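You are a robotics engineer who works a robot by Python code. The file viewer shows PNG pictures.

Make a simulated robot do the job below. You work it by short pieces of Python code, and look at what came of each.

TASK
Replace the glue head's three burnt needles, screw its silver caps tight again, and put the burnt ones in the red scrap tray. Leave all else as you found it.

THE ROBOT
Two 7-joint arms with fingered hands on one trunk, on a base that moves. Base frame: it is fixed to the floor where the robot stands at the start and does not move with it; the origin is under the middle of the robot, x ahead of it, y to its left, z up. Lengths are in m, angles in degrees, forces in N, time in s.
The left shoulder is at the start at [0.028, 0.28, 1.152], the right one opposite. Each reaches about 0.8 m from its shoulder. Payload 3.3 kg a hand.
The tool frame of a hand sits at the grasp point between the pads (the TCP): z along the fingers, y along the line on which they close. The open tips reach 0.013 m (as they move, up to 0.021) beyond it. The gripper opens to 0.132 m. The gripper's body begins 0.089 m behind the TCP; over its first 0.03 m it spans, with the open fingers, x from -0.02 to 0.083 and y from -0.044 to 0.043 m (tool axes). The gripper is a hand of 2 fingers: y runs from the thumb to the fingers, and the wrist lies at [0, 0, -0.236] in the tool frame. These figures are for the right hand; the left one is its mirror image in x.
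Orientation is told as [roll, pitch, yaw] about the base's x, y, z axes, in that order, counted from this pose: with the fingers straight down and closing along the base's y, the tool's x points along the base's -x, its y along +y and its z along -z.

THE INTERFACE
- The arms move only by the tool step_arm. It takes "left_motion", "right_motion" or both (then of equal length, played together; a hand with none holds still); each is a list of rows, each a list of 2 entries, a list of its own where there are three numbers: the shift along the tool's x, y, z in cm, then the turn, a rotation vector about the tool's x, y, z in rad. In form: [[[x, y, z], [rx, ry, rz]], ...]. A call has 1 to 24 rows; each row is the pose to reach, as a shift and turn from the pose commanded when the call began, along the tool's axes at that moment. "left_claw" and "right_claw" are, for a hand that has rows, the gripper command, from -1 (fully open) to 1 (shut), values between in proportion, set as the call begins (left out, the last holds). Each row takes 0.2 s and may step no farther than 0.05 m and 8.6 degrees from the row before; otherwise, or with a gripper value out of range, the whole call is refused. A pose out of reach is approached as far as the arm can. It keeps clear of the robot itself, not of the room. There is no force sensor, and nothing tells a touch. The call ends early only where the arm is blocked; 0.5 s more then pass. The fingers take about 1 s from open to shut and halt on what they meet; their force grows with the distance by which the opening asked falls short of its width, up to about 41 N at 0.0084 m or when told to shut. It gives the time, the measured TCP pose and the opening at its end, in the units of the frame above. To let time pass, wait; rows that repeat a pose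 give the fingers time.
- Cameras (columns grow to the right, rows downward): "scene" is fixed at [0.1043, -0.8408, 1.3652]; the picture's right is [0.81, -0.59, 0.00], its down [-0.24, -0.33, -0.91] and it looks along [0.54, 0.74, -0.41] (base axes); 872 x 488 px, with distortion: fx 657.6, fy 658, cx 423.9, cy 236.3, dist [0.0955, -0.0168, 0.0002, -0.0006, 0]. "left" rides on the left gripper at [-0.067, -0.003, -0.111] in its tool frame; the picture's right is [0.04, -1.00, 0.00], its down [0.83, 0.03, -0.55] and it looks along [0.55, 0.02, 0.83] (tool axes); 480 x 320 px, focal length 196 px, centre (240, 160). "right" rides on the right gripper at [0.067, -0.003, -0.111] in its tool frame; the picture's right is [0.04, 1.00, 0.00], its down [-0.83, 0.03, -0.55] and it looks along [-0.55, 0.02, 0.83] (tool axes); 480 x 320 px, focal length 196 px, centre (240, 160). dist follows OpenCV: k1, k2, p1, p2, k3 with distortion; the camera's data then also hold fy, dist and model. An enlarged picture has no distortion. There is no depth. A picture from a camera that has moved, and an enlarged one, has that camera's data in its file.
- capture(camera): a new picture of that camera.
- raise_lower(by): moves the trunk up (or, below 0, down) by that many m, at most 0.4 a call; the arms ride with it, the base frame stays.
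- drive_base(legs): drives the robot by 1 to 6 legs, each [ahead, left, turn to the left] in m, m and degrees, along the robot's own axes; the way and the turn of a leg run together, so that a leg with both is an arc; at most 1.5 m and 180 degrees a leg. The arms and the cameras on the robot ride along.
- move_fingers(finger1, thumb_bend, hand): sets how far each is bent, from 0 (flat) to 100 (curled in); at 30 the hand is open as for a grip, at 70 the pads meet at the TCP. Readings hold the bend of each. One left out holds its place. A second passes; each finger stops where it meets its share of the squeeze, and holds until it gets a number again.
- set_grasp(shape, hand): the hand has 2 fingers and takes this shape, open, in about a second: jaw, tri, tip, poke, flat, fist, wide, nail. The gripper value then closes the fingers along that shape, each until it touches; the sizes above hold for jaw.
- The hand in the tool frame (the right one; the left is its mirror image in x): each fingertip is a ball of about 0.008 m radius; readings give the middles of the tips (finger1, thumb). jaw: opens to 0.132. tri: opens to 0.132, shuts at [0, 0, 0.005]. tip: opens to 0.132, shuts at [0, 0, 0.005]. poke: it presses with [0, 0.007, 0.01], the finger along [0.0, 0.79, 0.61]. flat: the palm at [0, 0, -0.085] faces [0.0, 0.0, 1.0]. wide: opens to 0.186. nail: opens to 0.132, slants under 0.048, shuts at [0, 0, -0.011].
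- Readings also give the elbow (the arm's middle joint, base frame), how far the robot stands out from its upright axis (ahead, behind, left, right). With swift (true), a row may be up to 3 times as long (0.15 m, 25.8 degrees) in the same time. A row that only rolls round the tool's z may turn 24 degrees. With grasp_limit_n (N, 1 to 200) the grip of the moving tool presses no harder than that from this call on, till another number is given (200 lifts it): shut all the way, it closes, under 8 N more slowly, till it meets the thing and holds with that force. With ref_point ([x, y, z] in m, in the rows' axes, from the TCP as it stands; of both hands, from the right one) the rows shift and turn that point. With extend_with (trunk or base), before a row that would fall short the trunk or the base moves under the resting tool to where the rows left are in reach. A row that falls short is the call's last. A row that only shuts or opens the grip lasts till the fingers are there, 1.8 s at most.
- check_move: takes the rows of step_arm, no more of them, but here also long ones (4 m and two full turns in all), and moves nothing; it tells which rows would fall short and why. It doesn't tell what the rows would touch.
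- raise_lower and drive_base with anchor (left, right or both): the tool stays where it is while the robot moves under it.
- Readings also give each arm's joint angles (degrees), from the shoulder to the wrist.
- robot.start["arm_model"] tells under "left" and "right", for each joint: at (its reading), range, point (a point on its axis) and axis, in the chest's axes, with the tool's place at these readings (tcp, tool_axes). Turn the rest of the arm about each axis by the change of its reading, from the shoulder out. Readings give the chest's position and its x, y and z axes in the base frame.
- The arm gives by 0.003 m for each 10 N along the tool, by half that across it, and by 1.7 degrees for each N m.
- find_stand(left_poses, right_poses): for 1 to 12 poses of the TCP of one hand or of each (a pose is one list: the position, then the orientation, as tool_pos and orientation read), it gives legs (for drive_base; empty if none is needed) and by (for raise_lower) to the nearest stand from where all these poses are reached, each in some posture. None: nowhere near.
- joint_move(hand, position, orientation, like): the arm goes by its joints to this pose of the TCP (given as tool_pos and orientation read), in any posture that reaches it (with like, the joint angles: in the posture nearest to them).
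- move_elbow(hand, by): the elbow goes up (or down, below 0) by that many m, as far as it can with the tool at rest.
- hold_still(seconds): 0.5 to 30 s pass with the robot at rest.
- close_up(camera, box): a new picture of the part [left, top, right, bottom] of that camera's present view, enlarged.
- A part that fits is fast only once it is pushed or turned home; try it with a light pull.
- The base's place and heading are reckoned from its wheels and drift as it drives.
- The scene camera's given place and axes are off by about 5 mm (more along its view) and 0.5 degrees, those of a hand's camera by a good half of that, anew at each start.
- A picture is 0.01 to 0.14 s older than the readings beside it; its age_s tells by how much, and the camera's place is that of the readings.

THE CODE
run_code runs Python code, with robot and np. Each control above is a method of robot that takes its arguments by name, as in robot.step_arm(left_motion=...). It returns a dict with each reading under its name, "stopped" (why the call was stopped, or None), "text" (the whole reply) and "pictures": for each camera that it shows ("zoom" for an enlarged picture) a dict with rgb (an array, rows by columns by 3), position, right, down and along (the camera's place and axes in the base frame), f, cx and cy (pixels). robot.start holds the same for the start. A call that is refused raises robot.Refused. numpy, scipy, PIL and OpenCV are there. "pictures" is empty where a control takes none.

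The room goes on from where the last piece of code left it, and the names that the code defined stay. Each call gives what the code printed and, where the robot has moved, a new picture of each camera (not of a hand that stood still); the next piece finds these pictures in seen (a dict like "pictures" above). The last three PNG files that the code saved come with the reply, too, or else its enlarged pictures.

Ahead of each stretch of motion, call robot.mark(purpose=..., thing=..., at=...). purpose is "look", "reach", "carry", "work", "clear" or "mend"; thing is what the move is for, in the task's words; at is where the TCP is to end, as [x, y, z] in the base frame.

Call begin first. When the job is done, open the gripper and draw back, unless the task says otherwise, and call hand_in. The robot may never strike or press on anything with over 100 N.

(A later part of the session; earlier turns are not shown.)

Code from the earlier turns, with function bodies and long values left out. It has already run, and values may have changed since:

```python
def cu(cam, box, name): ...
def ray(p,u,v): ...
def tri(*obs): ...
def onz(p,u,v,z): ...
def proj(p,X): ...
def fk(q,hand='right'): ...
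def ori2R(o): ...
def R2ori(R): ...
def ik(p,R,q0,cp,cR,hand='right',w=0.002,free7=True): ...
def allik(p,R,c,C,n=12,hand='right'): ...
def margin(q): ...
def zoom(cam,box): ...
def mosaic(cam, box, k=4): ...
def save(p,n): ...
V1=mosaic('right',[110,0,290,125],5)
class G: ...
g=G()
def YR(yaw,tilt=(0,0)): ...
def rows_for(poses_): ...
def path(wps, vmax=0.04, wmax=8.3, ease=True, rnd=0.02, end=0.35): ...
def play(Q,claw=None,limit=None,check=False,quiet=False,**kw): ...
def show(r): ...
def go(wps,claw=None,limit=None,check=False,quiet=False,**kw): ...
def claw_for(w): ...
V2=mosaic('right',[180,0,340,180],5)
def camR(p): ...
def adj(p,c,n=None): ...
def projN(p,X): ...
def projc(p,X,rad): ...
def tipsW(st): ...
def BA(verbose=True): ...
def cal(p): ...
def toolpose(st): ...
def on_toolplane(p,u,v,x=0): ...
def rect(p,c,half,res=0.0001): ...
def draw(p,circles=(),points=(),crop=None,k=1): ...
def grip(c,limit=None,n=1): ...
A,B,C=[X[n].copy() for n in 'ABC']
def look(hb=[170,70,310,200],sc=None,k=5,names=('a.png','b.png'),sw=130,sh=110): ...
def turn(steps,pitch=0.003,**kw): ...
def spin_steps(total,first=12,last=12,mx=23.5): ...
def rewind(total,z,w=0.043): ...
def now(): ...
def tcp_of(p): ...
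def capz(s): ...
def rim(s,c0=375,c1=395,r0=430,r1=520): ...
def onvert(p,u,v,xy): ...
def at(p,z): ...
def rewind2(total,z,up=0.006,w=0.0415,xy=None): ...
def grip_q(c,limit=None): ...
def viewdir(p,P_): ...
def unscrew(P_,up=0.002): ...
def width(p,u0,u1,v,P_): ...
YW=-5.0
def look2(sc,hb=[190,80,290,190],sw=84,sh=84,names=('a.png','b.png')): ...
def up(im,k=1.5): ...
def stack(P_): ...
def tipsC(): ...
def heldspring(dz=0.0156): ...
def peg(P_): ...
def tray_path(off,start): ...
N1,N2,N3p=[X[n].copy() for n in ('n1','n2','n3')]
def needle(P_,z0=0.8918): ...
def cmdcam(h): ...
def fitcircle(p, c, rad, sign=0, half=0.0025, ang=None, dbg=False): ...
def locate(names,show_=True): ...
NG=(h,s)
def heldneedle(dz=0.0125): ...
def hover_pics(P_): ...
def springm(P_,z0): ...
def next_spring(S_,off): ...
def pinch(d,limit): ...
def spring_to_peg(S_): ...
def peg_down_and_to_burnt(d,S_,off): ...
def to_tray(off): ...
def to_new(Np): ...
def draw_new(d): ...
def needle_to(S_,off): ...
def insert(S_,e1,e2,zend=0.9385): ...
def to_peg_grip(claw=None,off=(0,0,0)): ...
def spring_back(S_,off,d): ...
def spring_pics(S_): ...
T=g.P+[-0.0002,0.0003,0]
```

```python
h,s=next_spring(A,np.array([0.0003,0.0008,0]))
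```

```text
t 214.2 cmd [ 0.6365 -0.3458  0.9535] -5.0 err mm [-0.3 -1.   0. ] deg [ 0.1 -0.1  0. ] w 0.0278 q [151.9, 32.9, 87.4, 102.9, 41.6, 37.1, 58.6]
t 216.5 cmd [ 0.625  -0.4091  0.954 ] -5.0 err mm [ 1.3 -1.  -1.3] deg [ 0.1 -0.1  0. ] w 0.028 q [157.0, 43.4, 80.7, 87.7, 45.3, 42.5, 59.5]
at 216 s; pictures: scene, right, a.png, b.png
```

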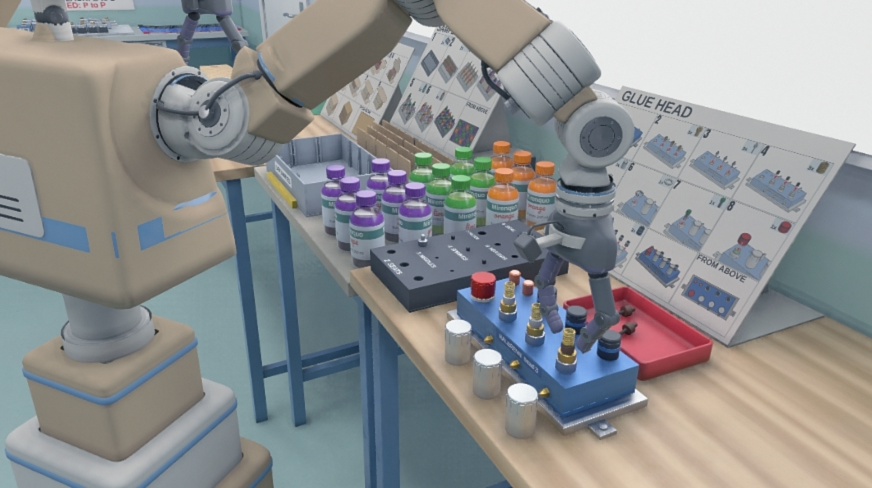

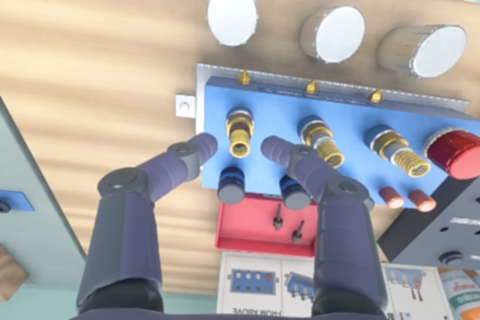

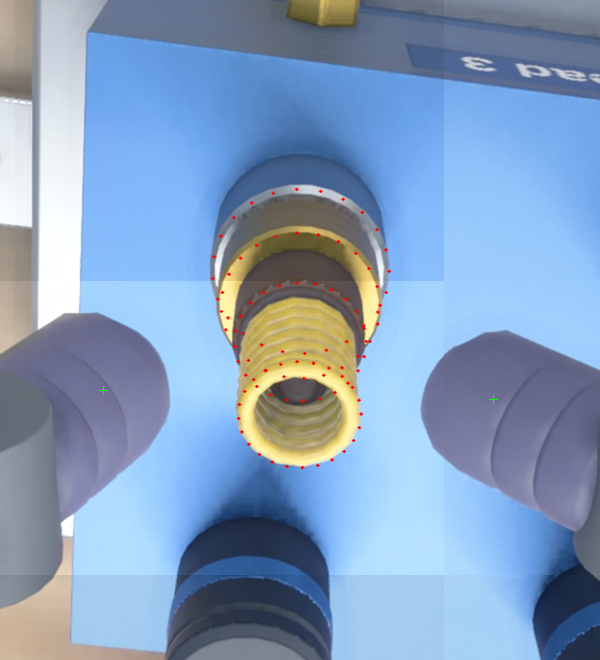

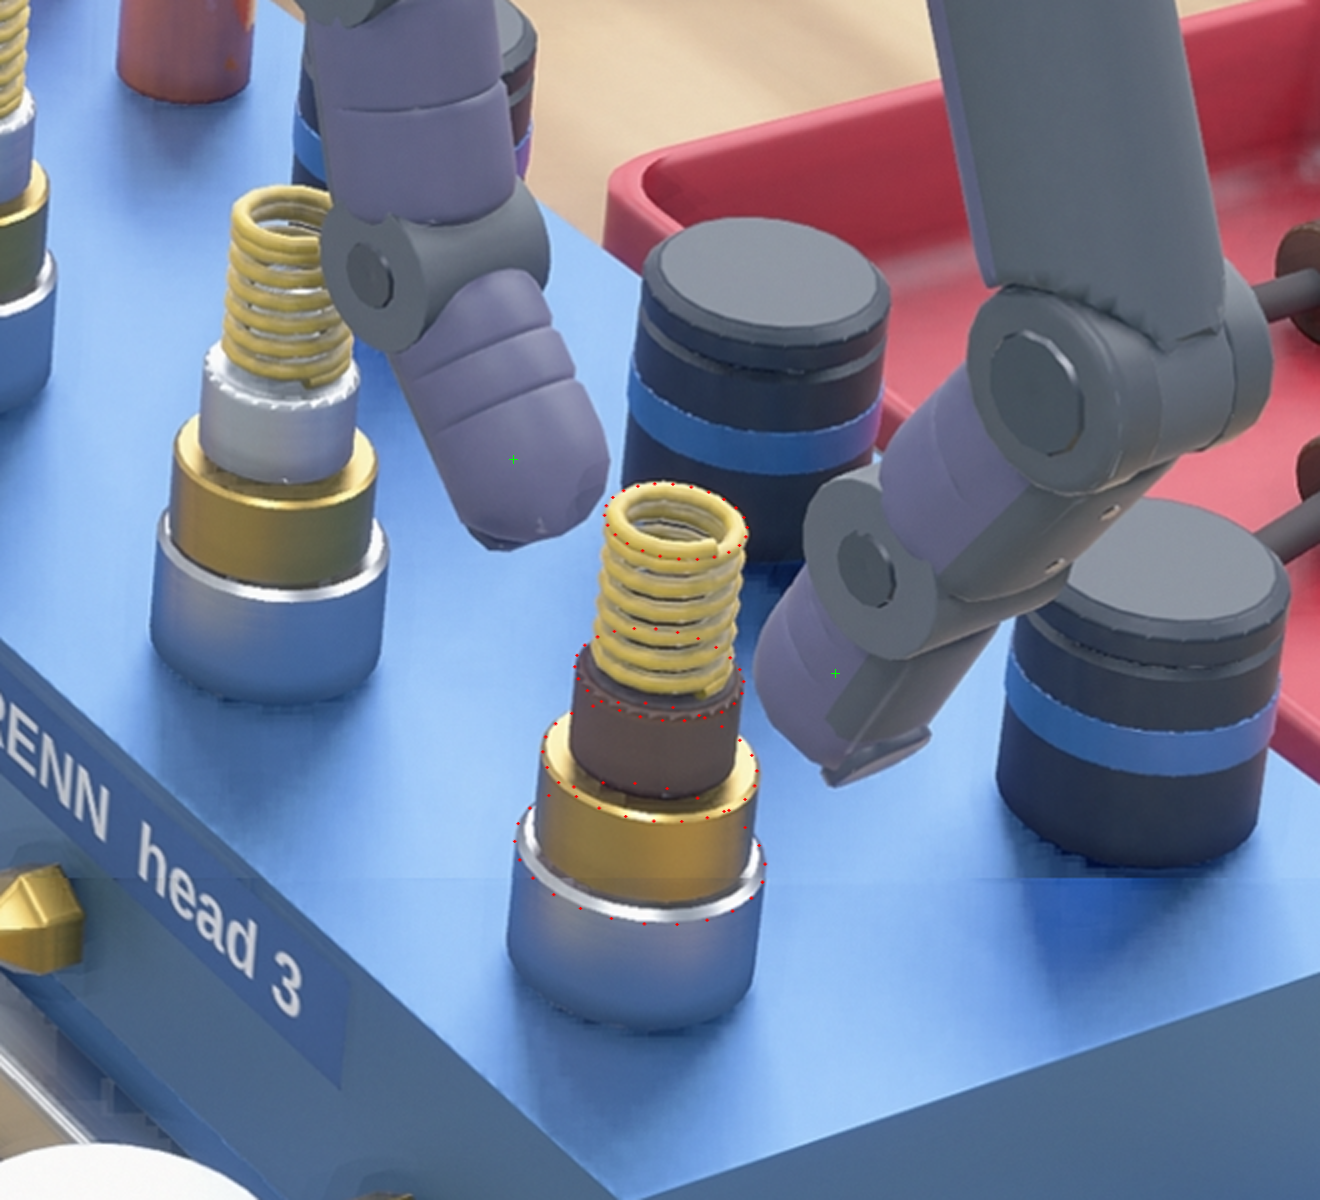

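```python
r=pinch([-0.0002,-0.0001,0],6)
if 0.007<r['right_width']<0.0135 and abs(r['right_fingertips'][0][1])>0.0095:
    h,s=spring_to_peg(A)
else: print(r['right_fingertips'])
```

```text
t 218.6 cmd [ 0.6248 -0.4092  0.954 ] -5.0 err mm [-0.8  0.7 -1.5] deg [ 0.1 -0.1  0. ] w 0.0106 q [157.0, 43.3, 80.6, 87.9, 45.4, 42.4, 59.4]
t 221.9 cmd [ 0.7429 -0.1292  0.918 ] -5.0 err mm [-0.3 -1.1  2.5] deg [ 0.1 -0.  -0. ] w 0.0107 q [132.0, 5.5, 115.3, 112.2, 48.3, 26.2, 94.4]
at 222 s; pictures: scene, right, a.png, b.png
```

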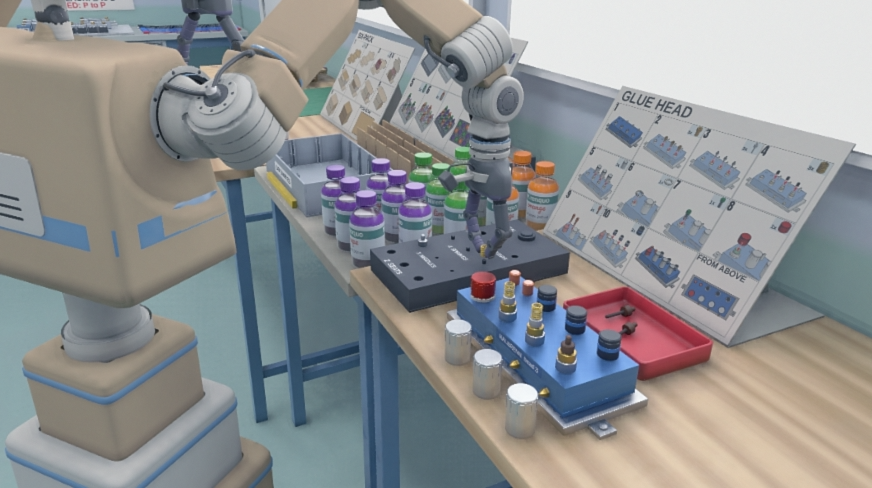

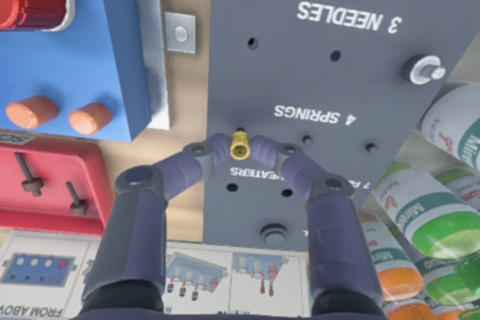

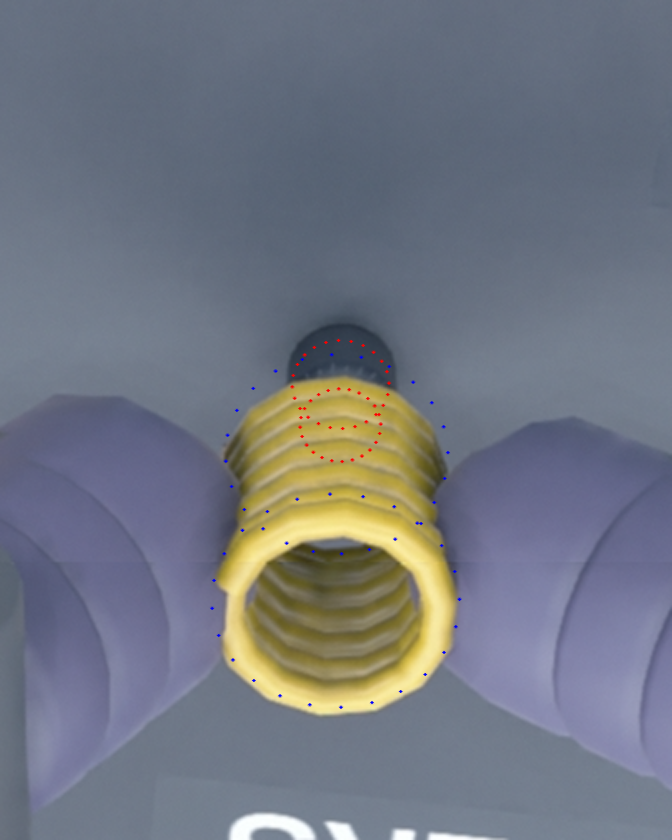

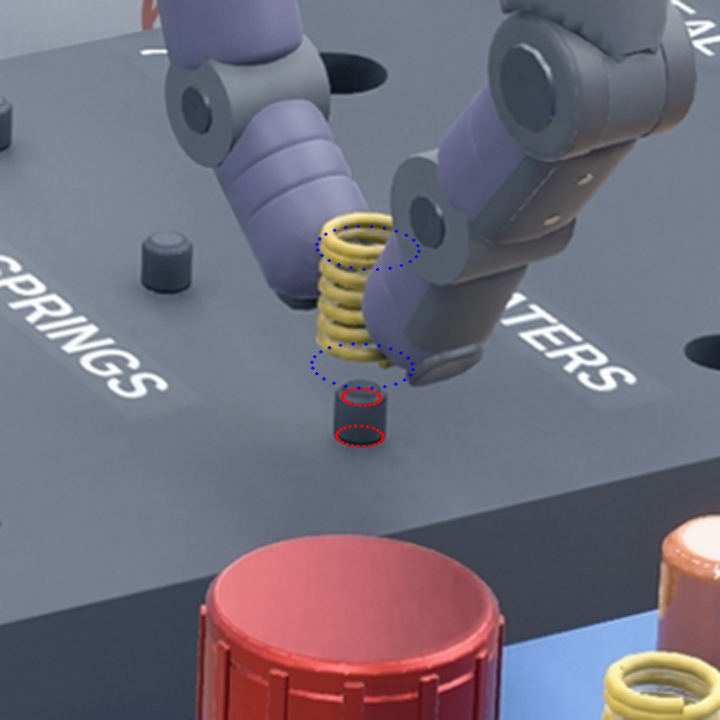

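```python
h,s=peg_down_and_to_burnt([-0.0005,0.0001,0],A,np.array([0.0001,0.0005,0]));A0=(h,s)
```

```text
t 223.1 cmd [ 0.7424 -0.1291  0.907 ] -5.0 err mm [-0.4 -2.2 -0.1] deg [ 0.1 -0.1  0. ] w 0.0107 q [130.5, 6.2, 116.2, 112.3, 48.0, 24.3, 94.1]
t 224.1 cmd [ 0.7424 -0.1291  0.907 ] -5.0 err mm [-0.3 -2.3  0. ] deg [ 0.1 -0.1  0. ] w 0.027 q [130.5, 6.2, 116.1, 112.3, 48.0, 24.2, 94.1]
t 227.6 cmd [ 0.6248 -0.4094  0.94  ] -5.0 err mm [ 0.7 -1.3 -1.7] deg [ 0.1 -0.1  0. ] w 0.0273 q [152.9, 45.5, 80.3, 87.3, 49.8, 39.2, 61.4]
at 228 s; pictures: scene, right, a.png, b.png
```

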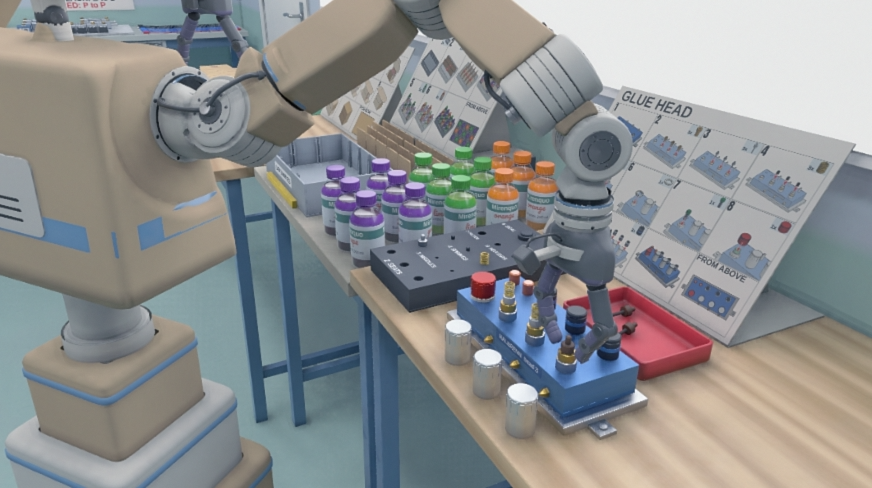

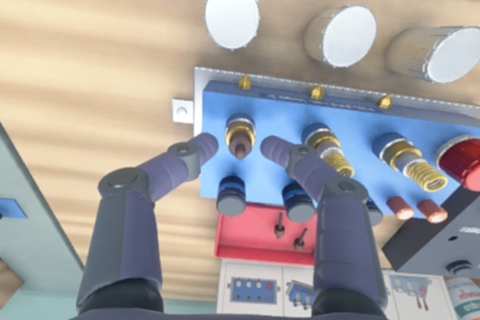

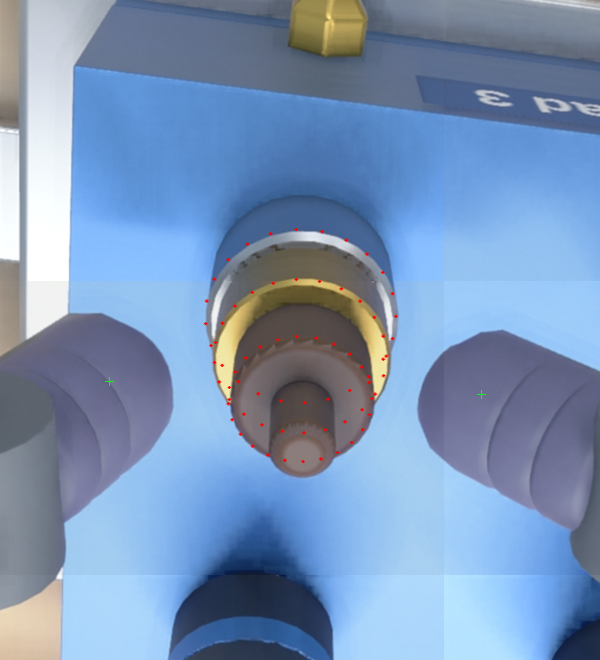

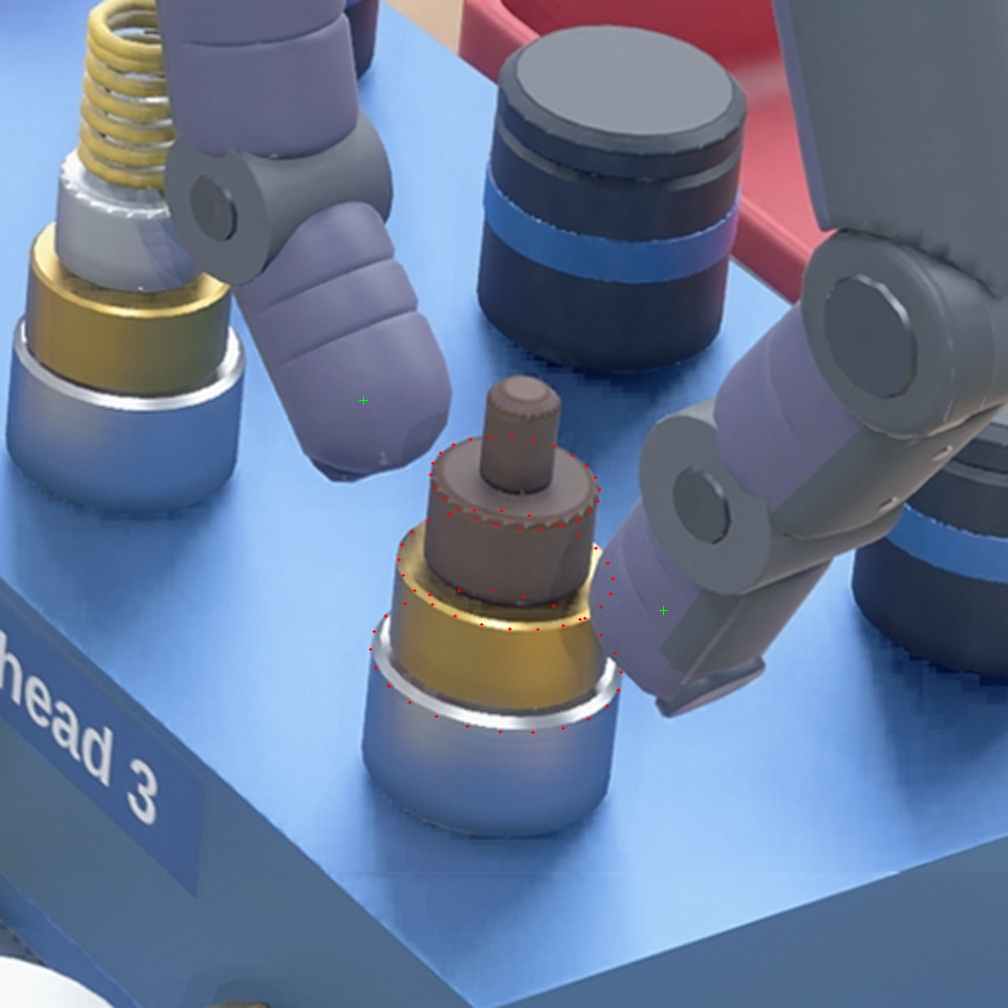

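```python
r=pinch([-0.0003,0.0003,-0.0003],8)
robot.mark(purpose='carry',thing='burnt needle',at=[0.806,-0.395,0.895])
p0=g.P.copy()
r=go([(at(p0,0.96),YW,0.007),(at(p0,0.995),YW,0.013)],end=0.7)
h,s=look2(at(A,0.955),hb=[200,70,280,180],sh=100,names=None);save(h,'a.png');save(s,'b.png')
```

```text
t 229.7 cmd [ 0.6245 -0.4091  0.9397] -5.0 err mm [ 0.9 -1.2 -1.4] deg [ 0.1 -0.1  0. ] w 0.013 q [152.8, 45.4, 80.3, 87.5, 49.8, 39.1, 61.4]
t 231.6 cmd [ 0.6245 -0.4091  0.995 ] -5.0 err mm [-0.6 -0.1 -0.4] deg [ 0.1 -0.1  0. ] w 0.0129 q [158.7, 40.4, 75.8, 84.6, 52.6, 47.5, 64.2]
at 232 s; pictures: scene, right, a.png, b.png
```

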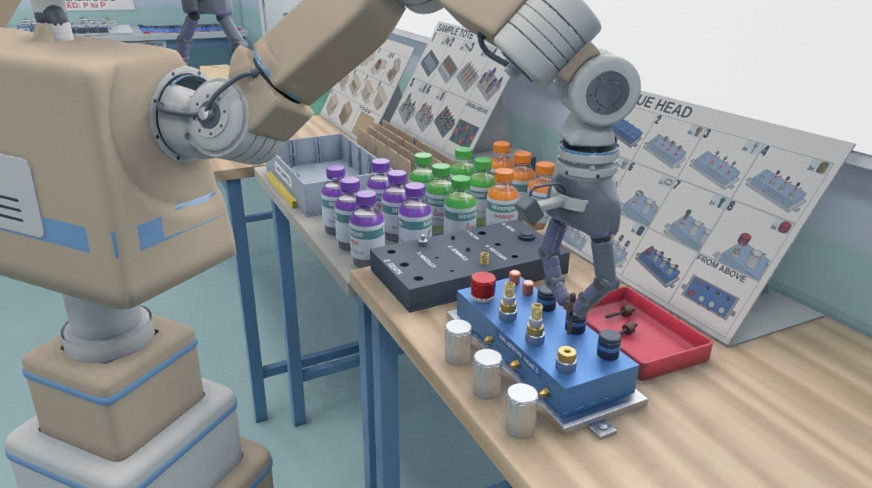

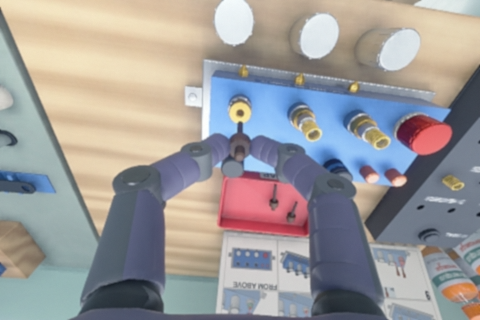

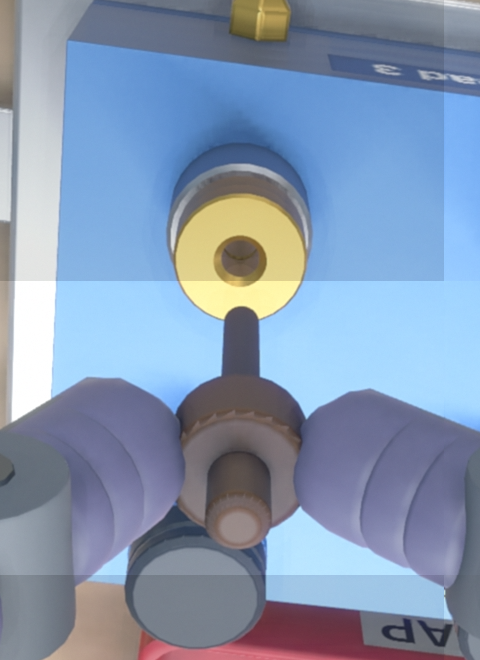

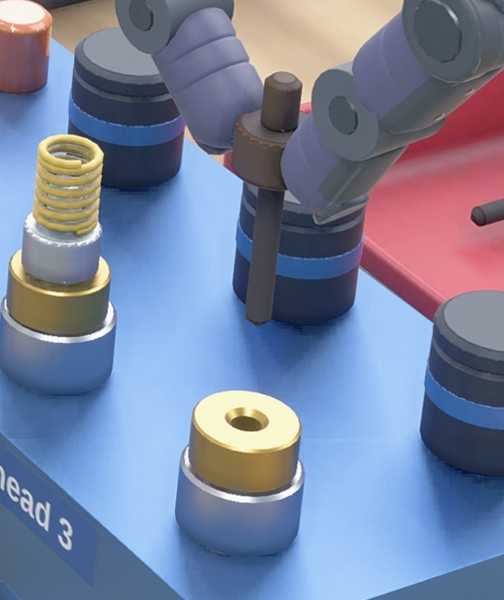

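```python
V2raw=dict(V2,f=195.9,cx=240.,cy=160.);V1raw=dict(V1,f=195.9,cx=240.,cy=160.)
for n,a,b in [('purple',(411,46),(286,91)),('green',(398,119),(246,131))]:
    print(n,*tri((cal(V2raw),*a),(cal(V1raw),*b)))
ok=to_tray(-0.034)
```

```text
purple [0.757  0.0831 0.9571] [0.0003, 0.0003]
green [0.8513 0.0674 0.9497] [0.0021, 0.0021]
t 234.9 cmd [ 0.8067 -0.3936  0.8951] -5.0 err mm [-0.3 -1.6 -1.1] deg [ 0.1 -0.1  0. ] w 0.012 q [132.7, 62.7, 128.5, 39.8, 33.1, 64.0, 80.4]
t 236.1 cmd [ 0.8067 -0.3936  0.8951] -5.0 err mm [-0.1 -1.4 -1.3] deg [ 0.1 -0.1  0. ] w 0.0261 q [132.7, 62.7, 128.5, 39.9, 33.1, 64.0, 80.5]
at 236 s; pictures: scene, right
```

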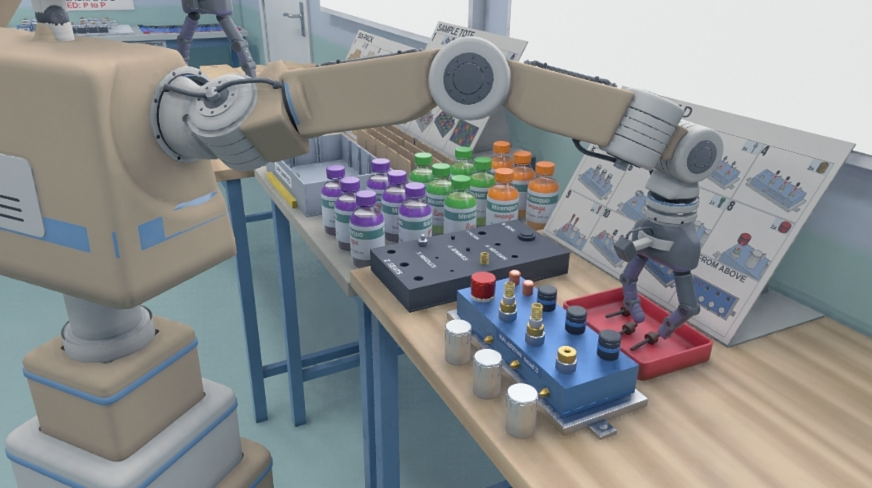

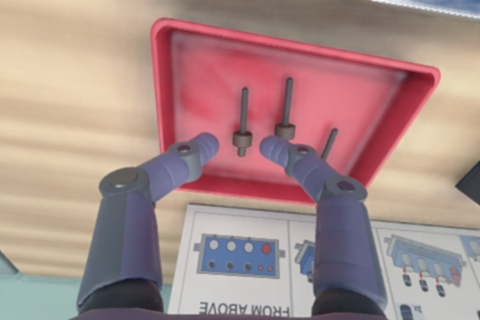

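```python
OFFB=np.array([-0.0002,0.0001,0])
h,s=to_new(N3p)
```

```text
t 240.4 cmd [ 0.704  -0.0164  0.9048] -5.0 err mm [ 1.4 -0.2 -0.1] deg [ 0.1 -0.1  0. ] w 0.0267 q [135.9, -11.3, 130.6, 125.7, 42.6, 19.3, 105.9]
s1 [-0.81 -0.42  0.  ] 7.71 1.0
s2 [-0.73  0.01  0.  ] 7.74 1.0
s3 [-0.97  0.14  0.  ] 7.74 0.94
h1 [-0.34 -0.35  0.  ] 6.08 0.35
h2 [-0.48 -0.06  0.  ] 5.69 0.96
fil [-0.48 -0.02  0.  ] 7.7 0.96
hand offset mm [ 0.84 -0.07 -0.33] deg [ 0.02 -0.04 -0.01] res [ 0.2 -0.6  0.5  0.4 -0.6  0.3 -0.1  0.1 -0.  -0.2]
at 240 s; pictures: scene, right, a.png, b.png
```

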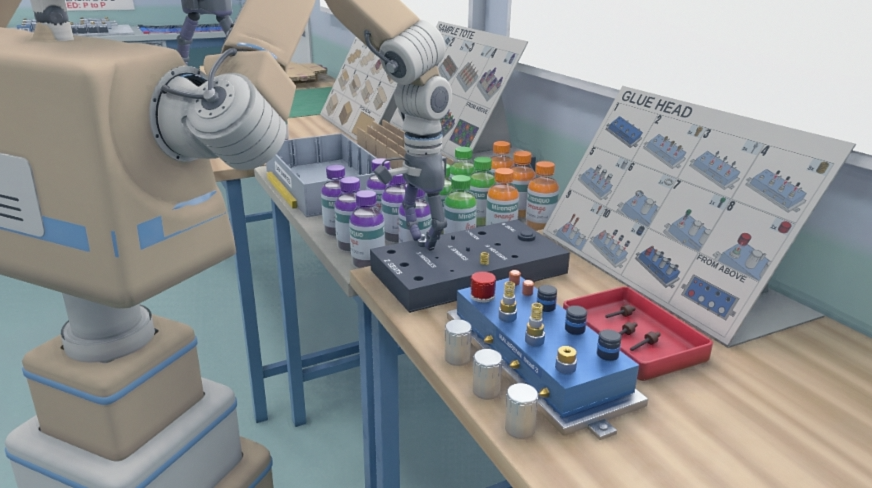

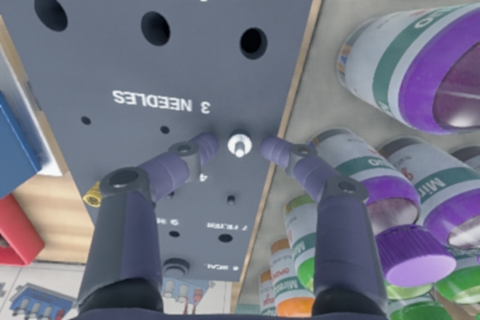

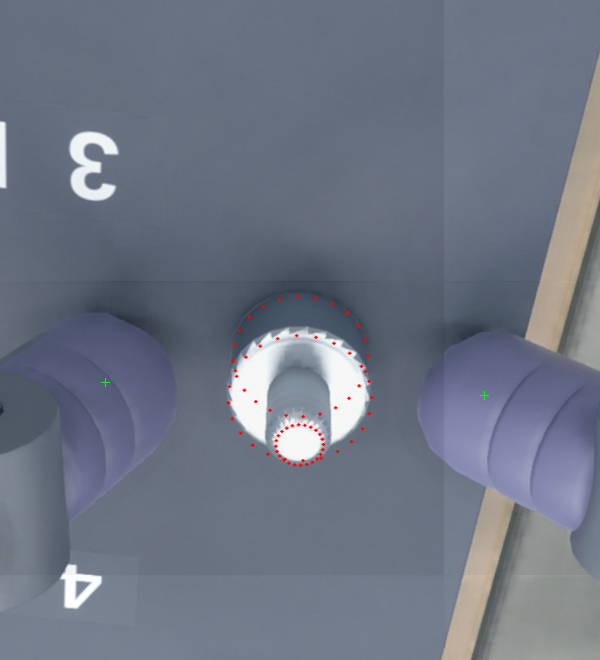

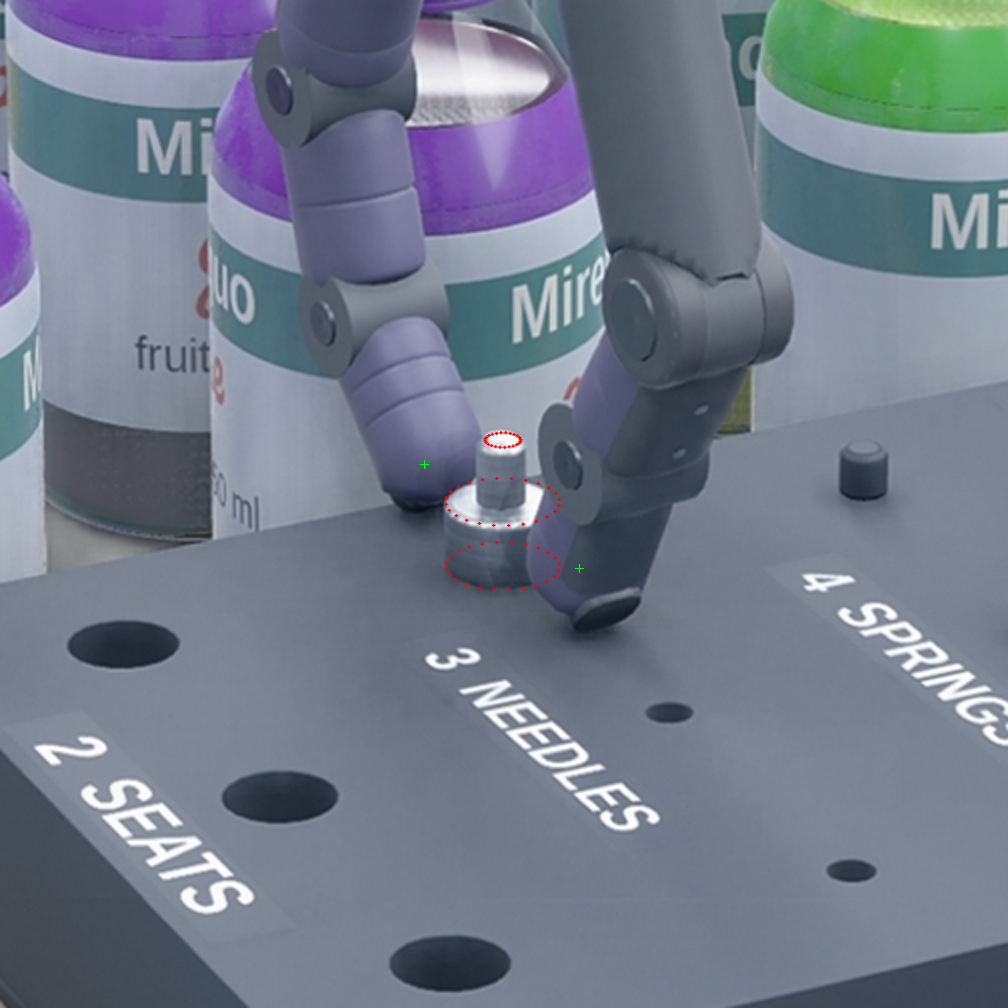

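```python
TARGET=A
go([(g.P+[-0.0009,-0.0001,-0.0016],YW)])
r=grip(1.0,limit=8);print(r['right_fingertips'])
h1_,s1_=look2(at(N3p,0.905),names=None)
save(np.hstack([NG[0]['rgb'],h1_['rgb']]),'c.png')
robot.mark(purpose='carry',thing='new needle',at=at(A,0.94).tolist())
p0=g.P.copy()
r=go([(at(p0,0.925),YW,0.006),(at(p0,0.958),YW,0.012)],end=0.7)
h,s=look2(at(p0,0.925),hb=[200,80,280,180],names=None)
save(draw(h,heldneedle(),k=2),'a.png');save(draw(s,heldneedle(),k=2),'b.png')
```

```text
t 241.0 cmd [ 0.7031 -0.0165  0.9032] -5.0 err mm [1.  0.7 1.7] deg [ 0.1 -0.1  0. ] w 0.0268 q [135.9, -11.4, 130.6, 126.1, 42.6, 19.0, 105.8]
t 241.7 cmd [ 0.7031 -0.0165  0.9032] -5.0 err mm [0.7 0.5 2.1] deg [-0.  -0.1 -0. ] w 0.0118 q [135.9, -11.4, 130.6, 126.1, 42.5, 19.1, 105.8]
[[0.0005, 0.015, 0.0055], [-0.0005, -0.0155, 0.0046]]
t 243.8 cmd [ 0.7031 -0.0165  0.958 ] -5.0 err mm [ 1.9 -1.7  0.9] deg [ 0.1 -0.1  0. ] w 0.0122 q [144.4, -13.7, 127.8, 124.9, 43.7, 29.6, 106.5]
at 244 s; pictures: scene, right, c.png, a.png, b.png
```

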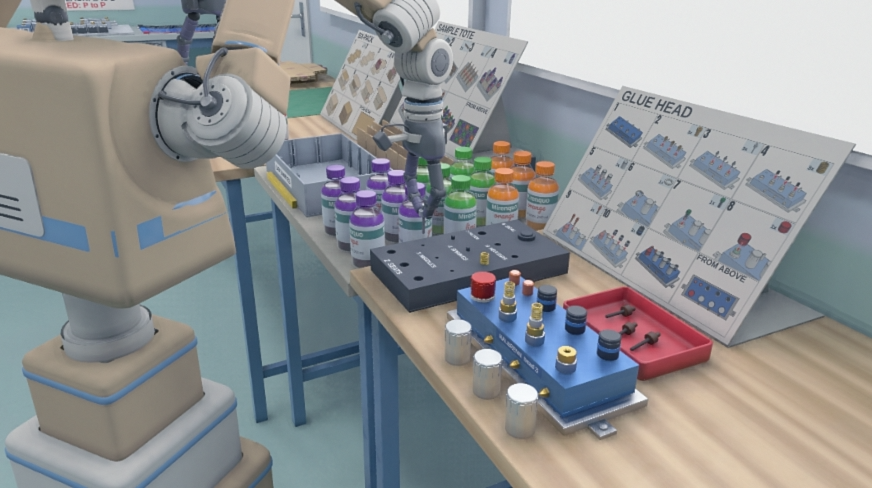

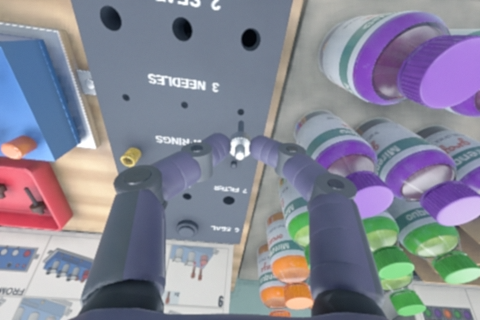

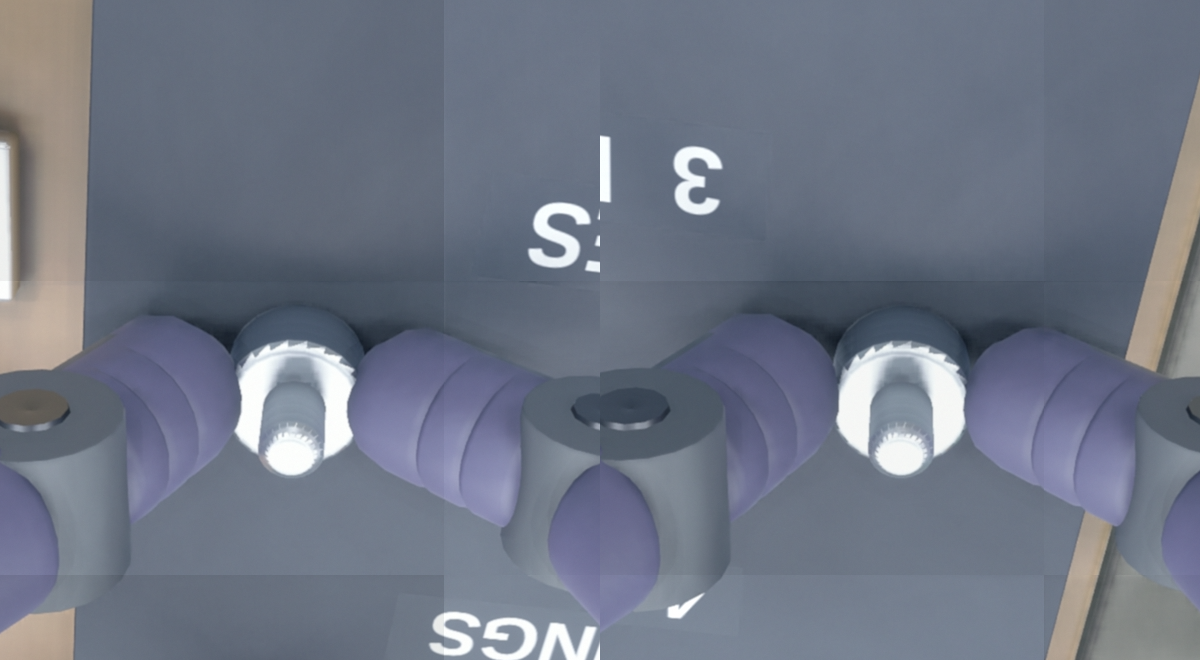

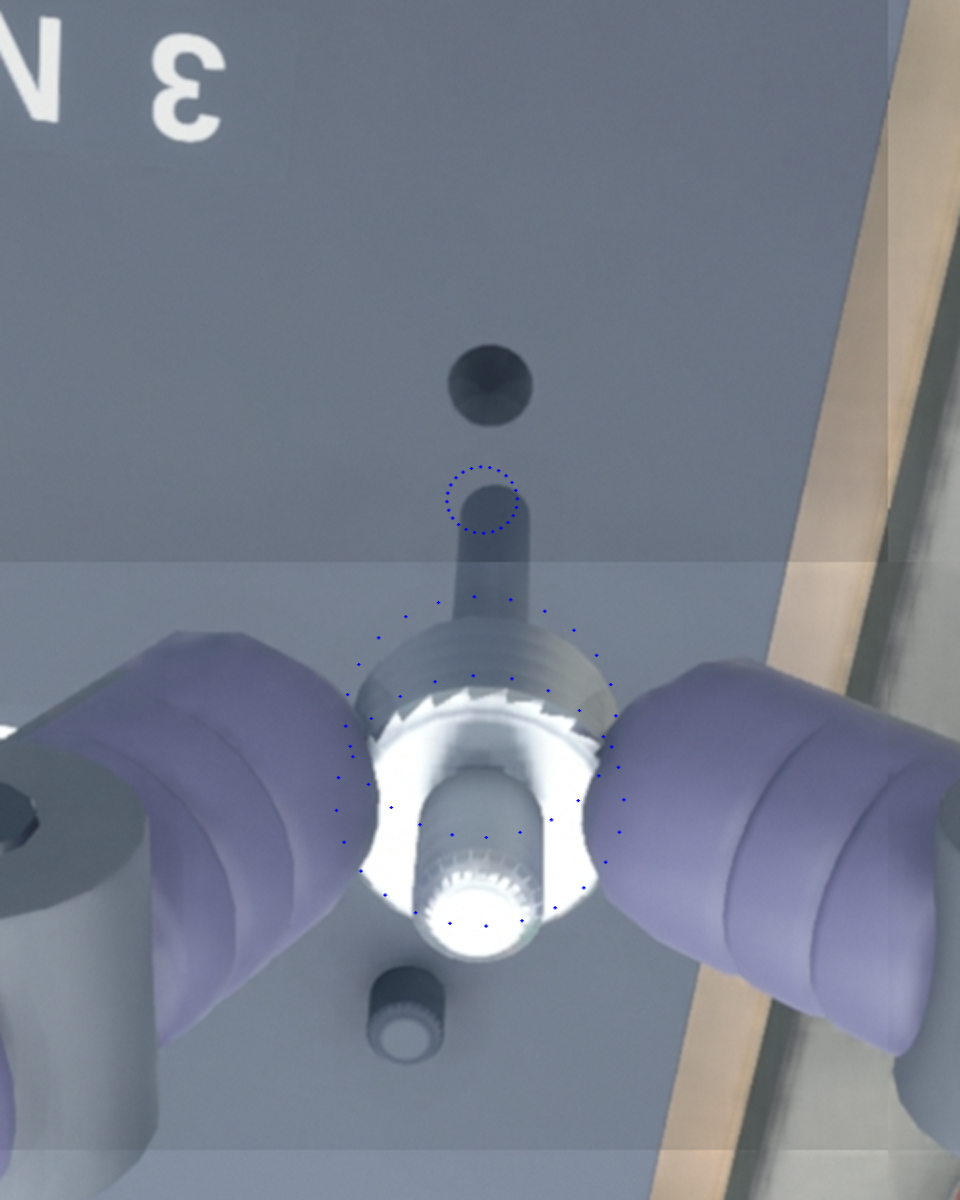

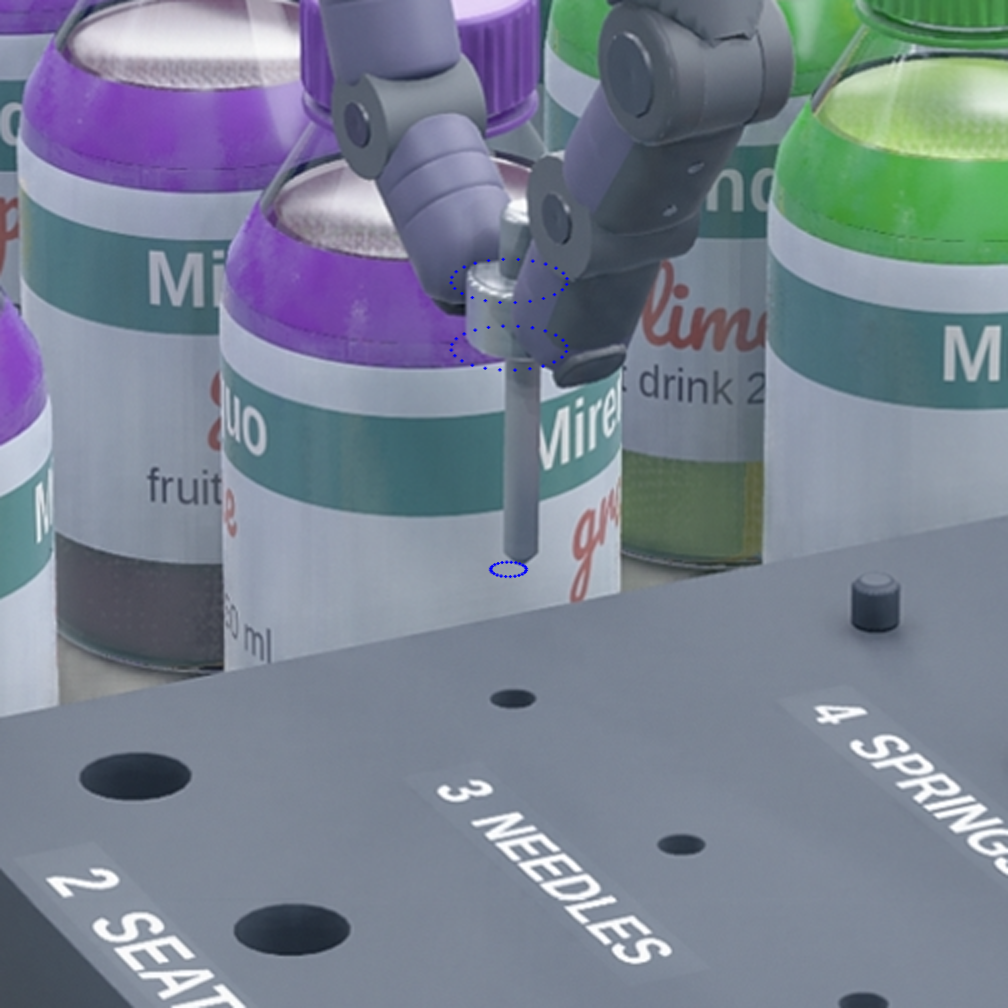

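```python
h,s=needle_to(A,np.array([-0.0003,-0.0003,0]))
```

```text
t 247.3 cmd [ 0.6244 -0.4102  0.979 ] -5.0 err mm [ 0.2 -0.8 -0.3] deg [ 0.1 -0.1  0.1] w 0.0122 q [158.3, 41.9, 77.5, 85.1, 49.8, 46.0, 62.4]
at 247 s; pictures: scene, right, a.png, b.png
```

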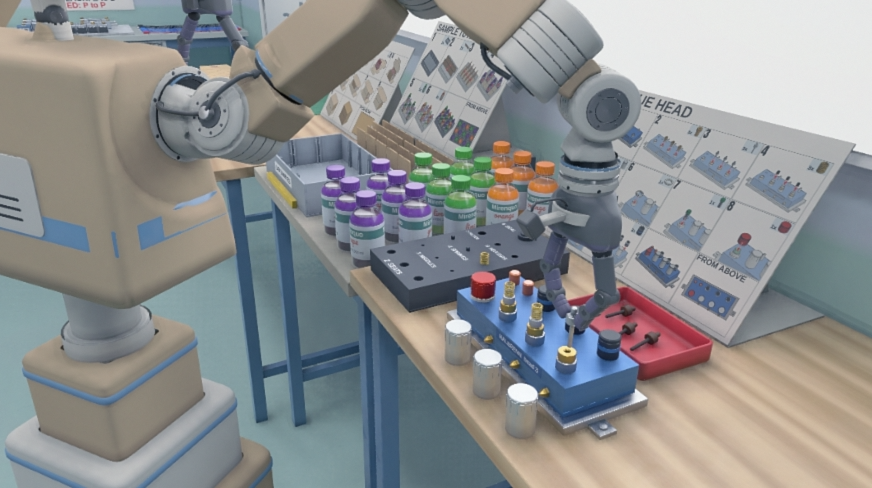

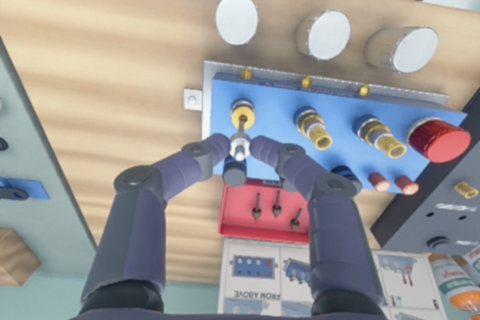

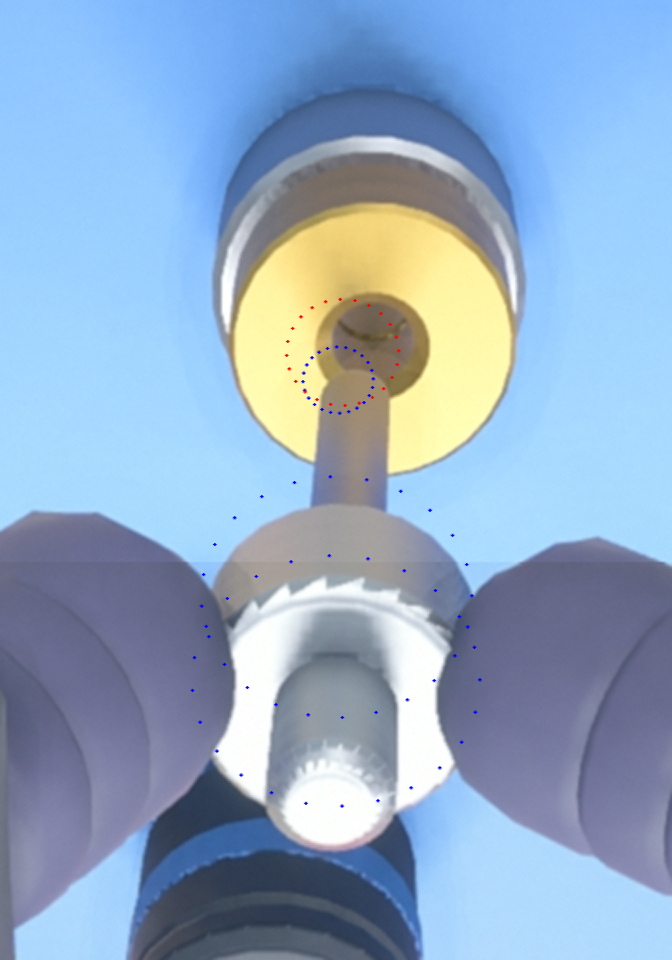

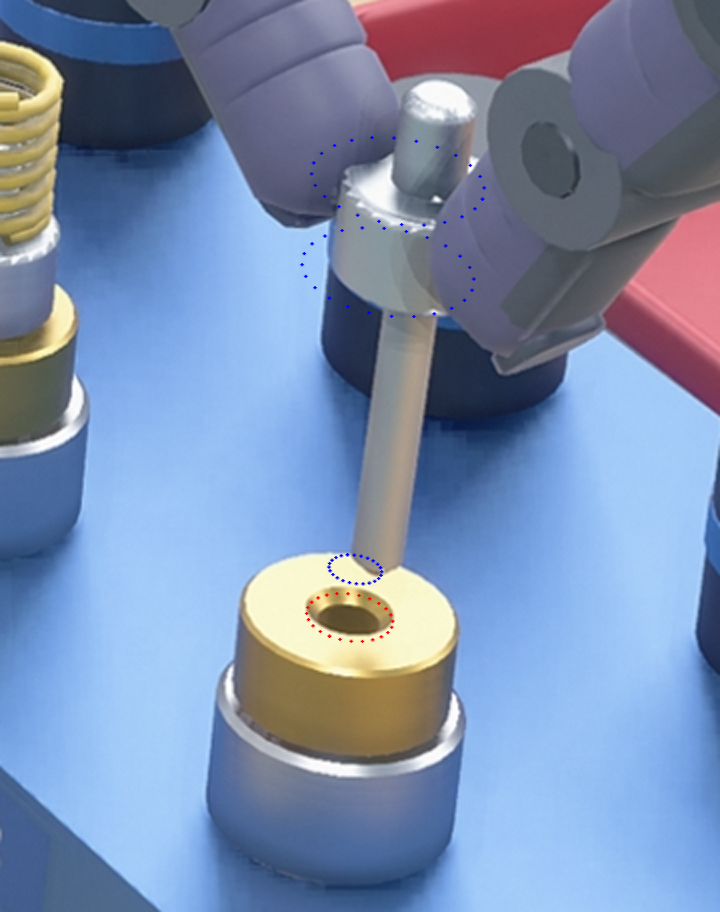

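```python
r=go([(g.P+[-0.00135,0.0015,-0.002],YW)])
h,s=hover_pics(A)
```

```text
t 247.8 cmd [ 0.6231 -0.4087  0.977 ] -5.0 err mm [ 0.9 -1.9  0.2] deg [ 0.1 -0.1  0. ] w 0.0122 q [157.8, 41.7, 77.5, 86.1, 49.8, 45.1, 62.0]
at 248 s; pictures: scene, a.png, b.png
```

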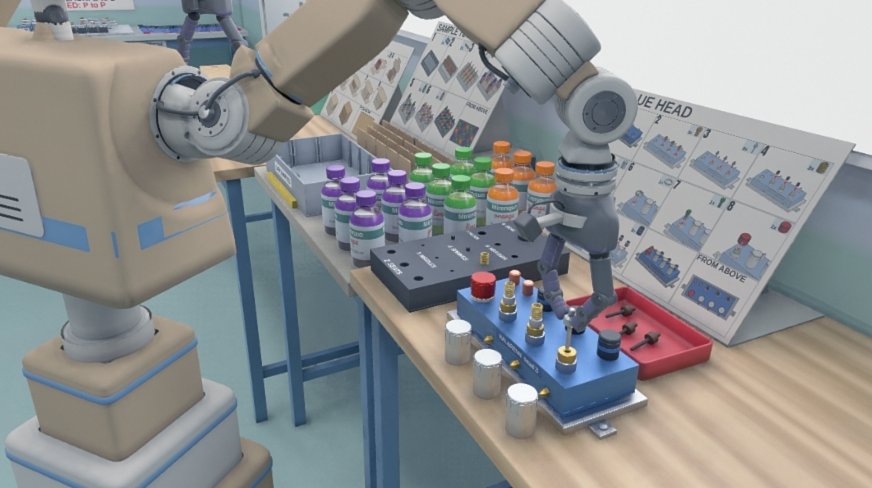

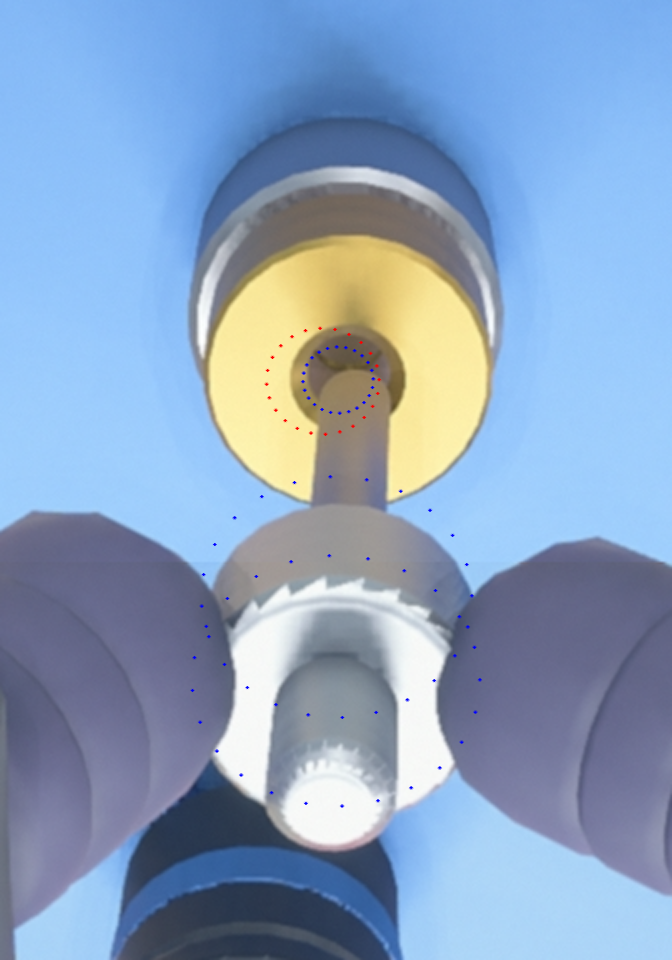

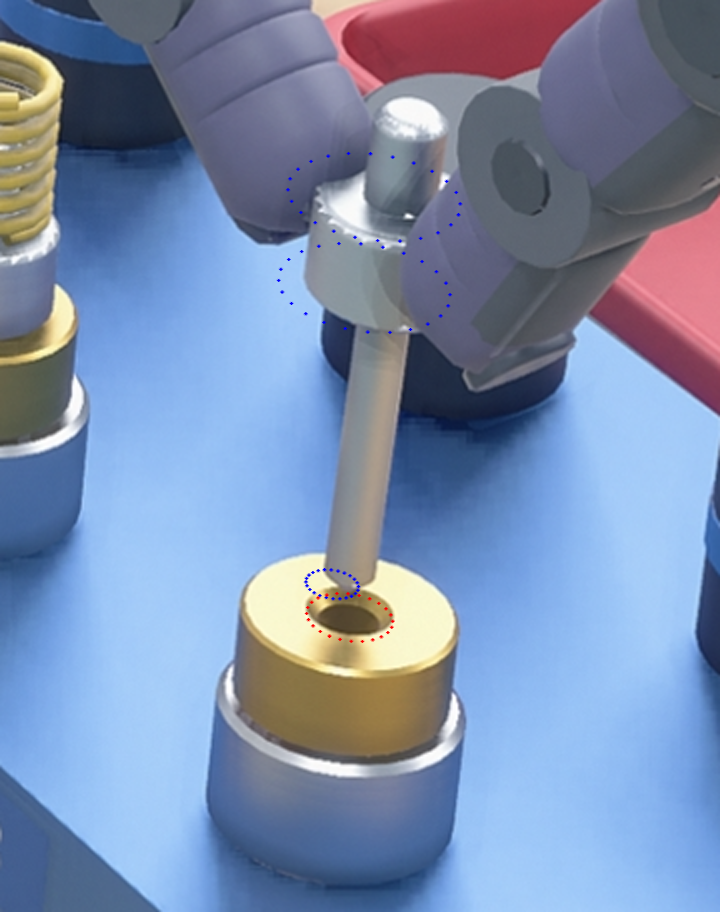

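```python
robot.mark(purpose='work',thing='new needle',at=at(A,0.9385).tolist())
a=g.P+[0,-0.00035,0];b=g.P+[0,0.0001,0]
r=go([(at(a,0.968),YW,0.003),(at(b,0.945),YW,0.006),(at(b,0.9385),YW,0.003)])
h,s=look2(at(A,0.935),names=None)
save(np.hstack([up(A0[1]['rgb'][150:440,160:360],3),up(s['rgb'][150:440,160:360],3)]),'a.png');save(h,'b.png')
```

```text
t 250.4 cmd [ 0.6231 -0.4086  0.9385] -5.0 err mm [ 1.1 -0.3  0.4] deg [-0.  -0.1 -0. ] w 0.0126 q [153.6, 45.0, 80.8, 88.4, 47.9, 39.2, 60.1]
at 250 s; pictures: scene, right, a.png, b.png
```

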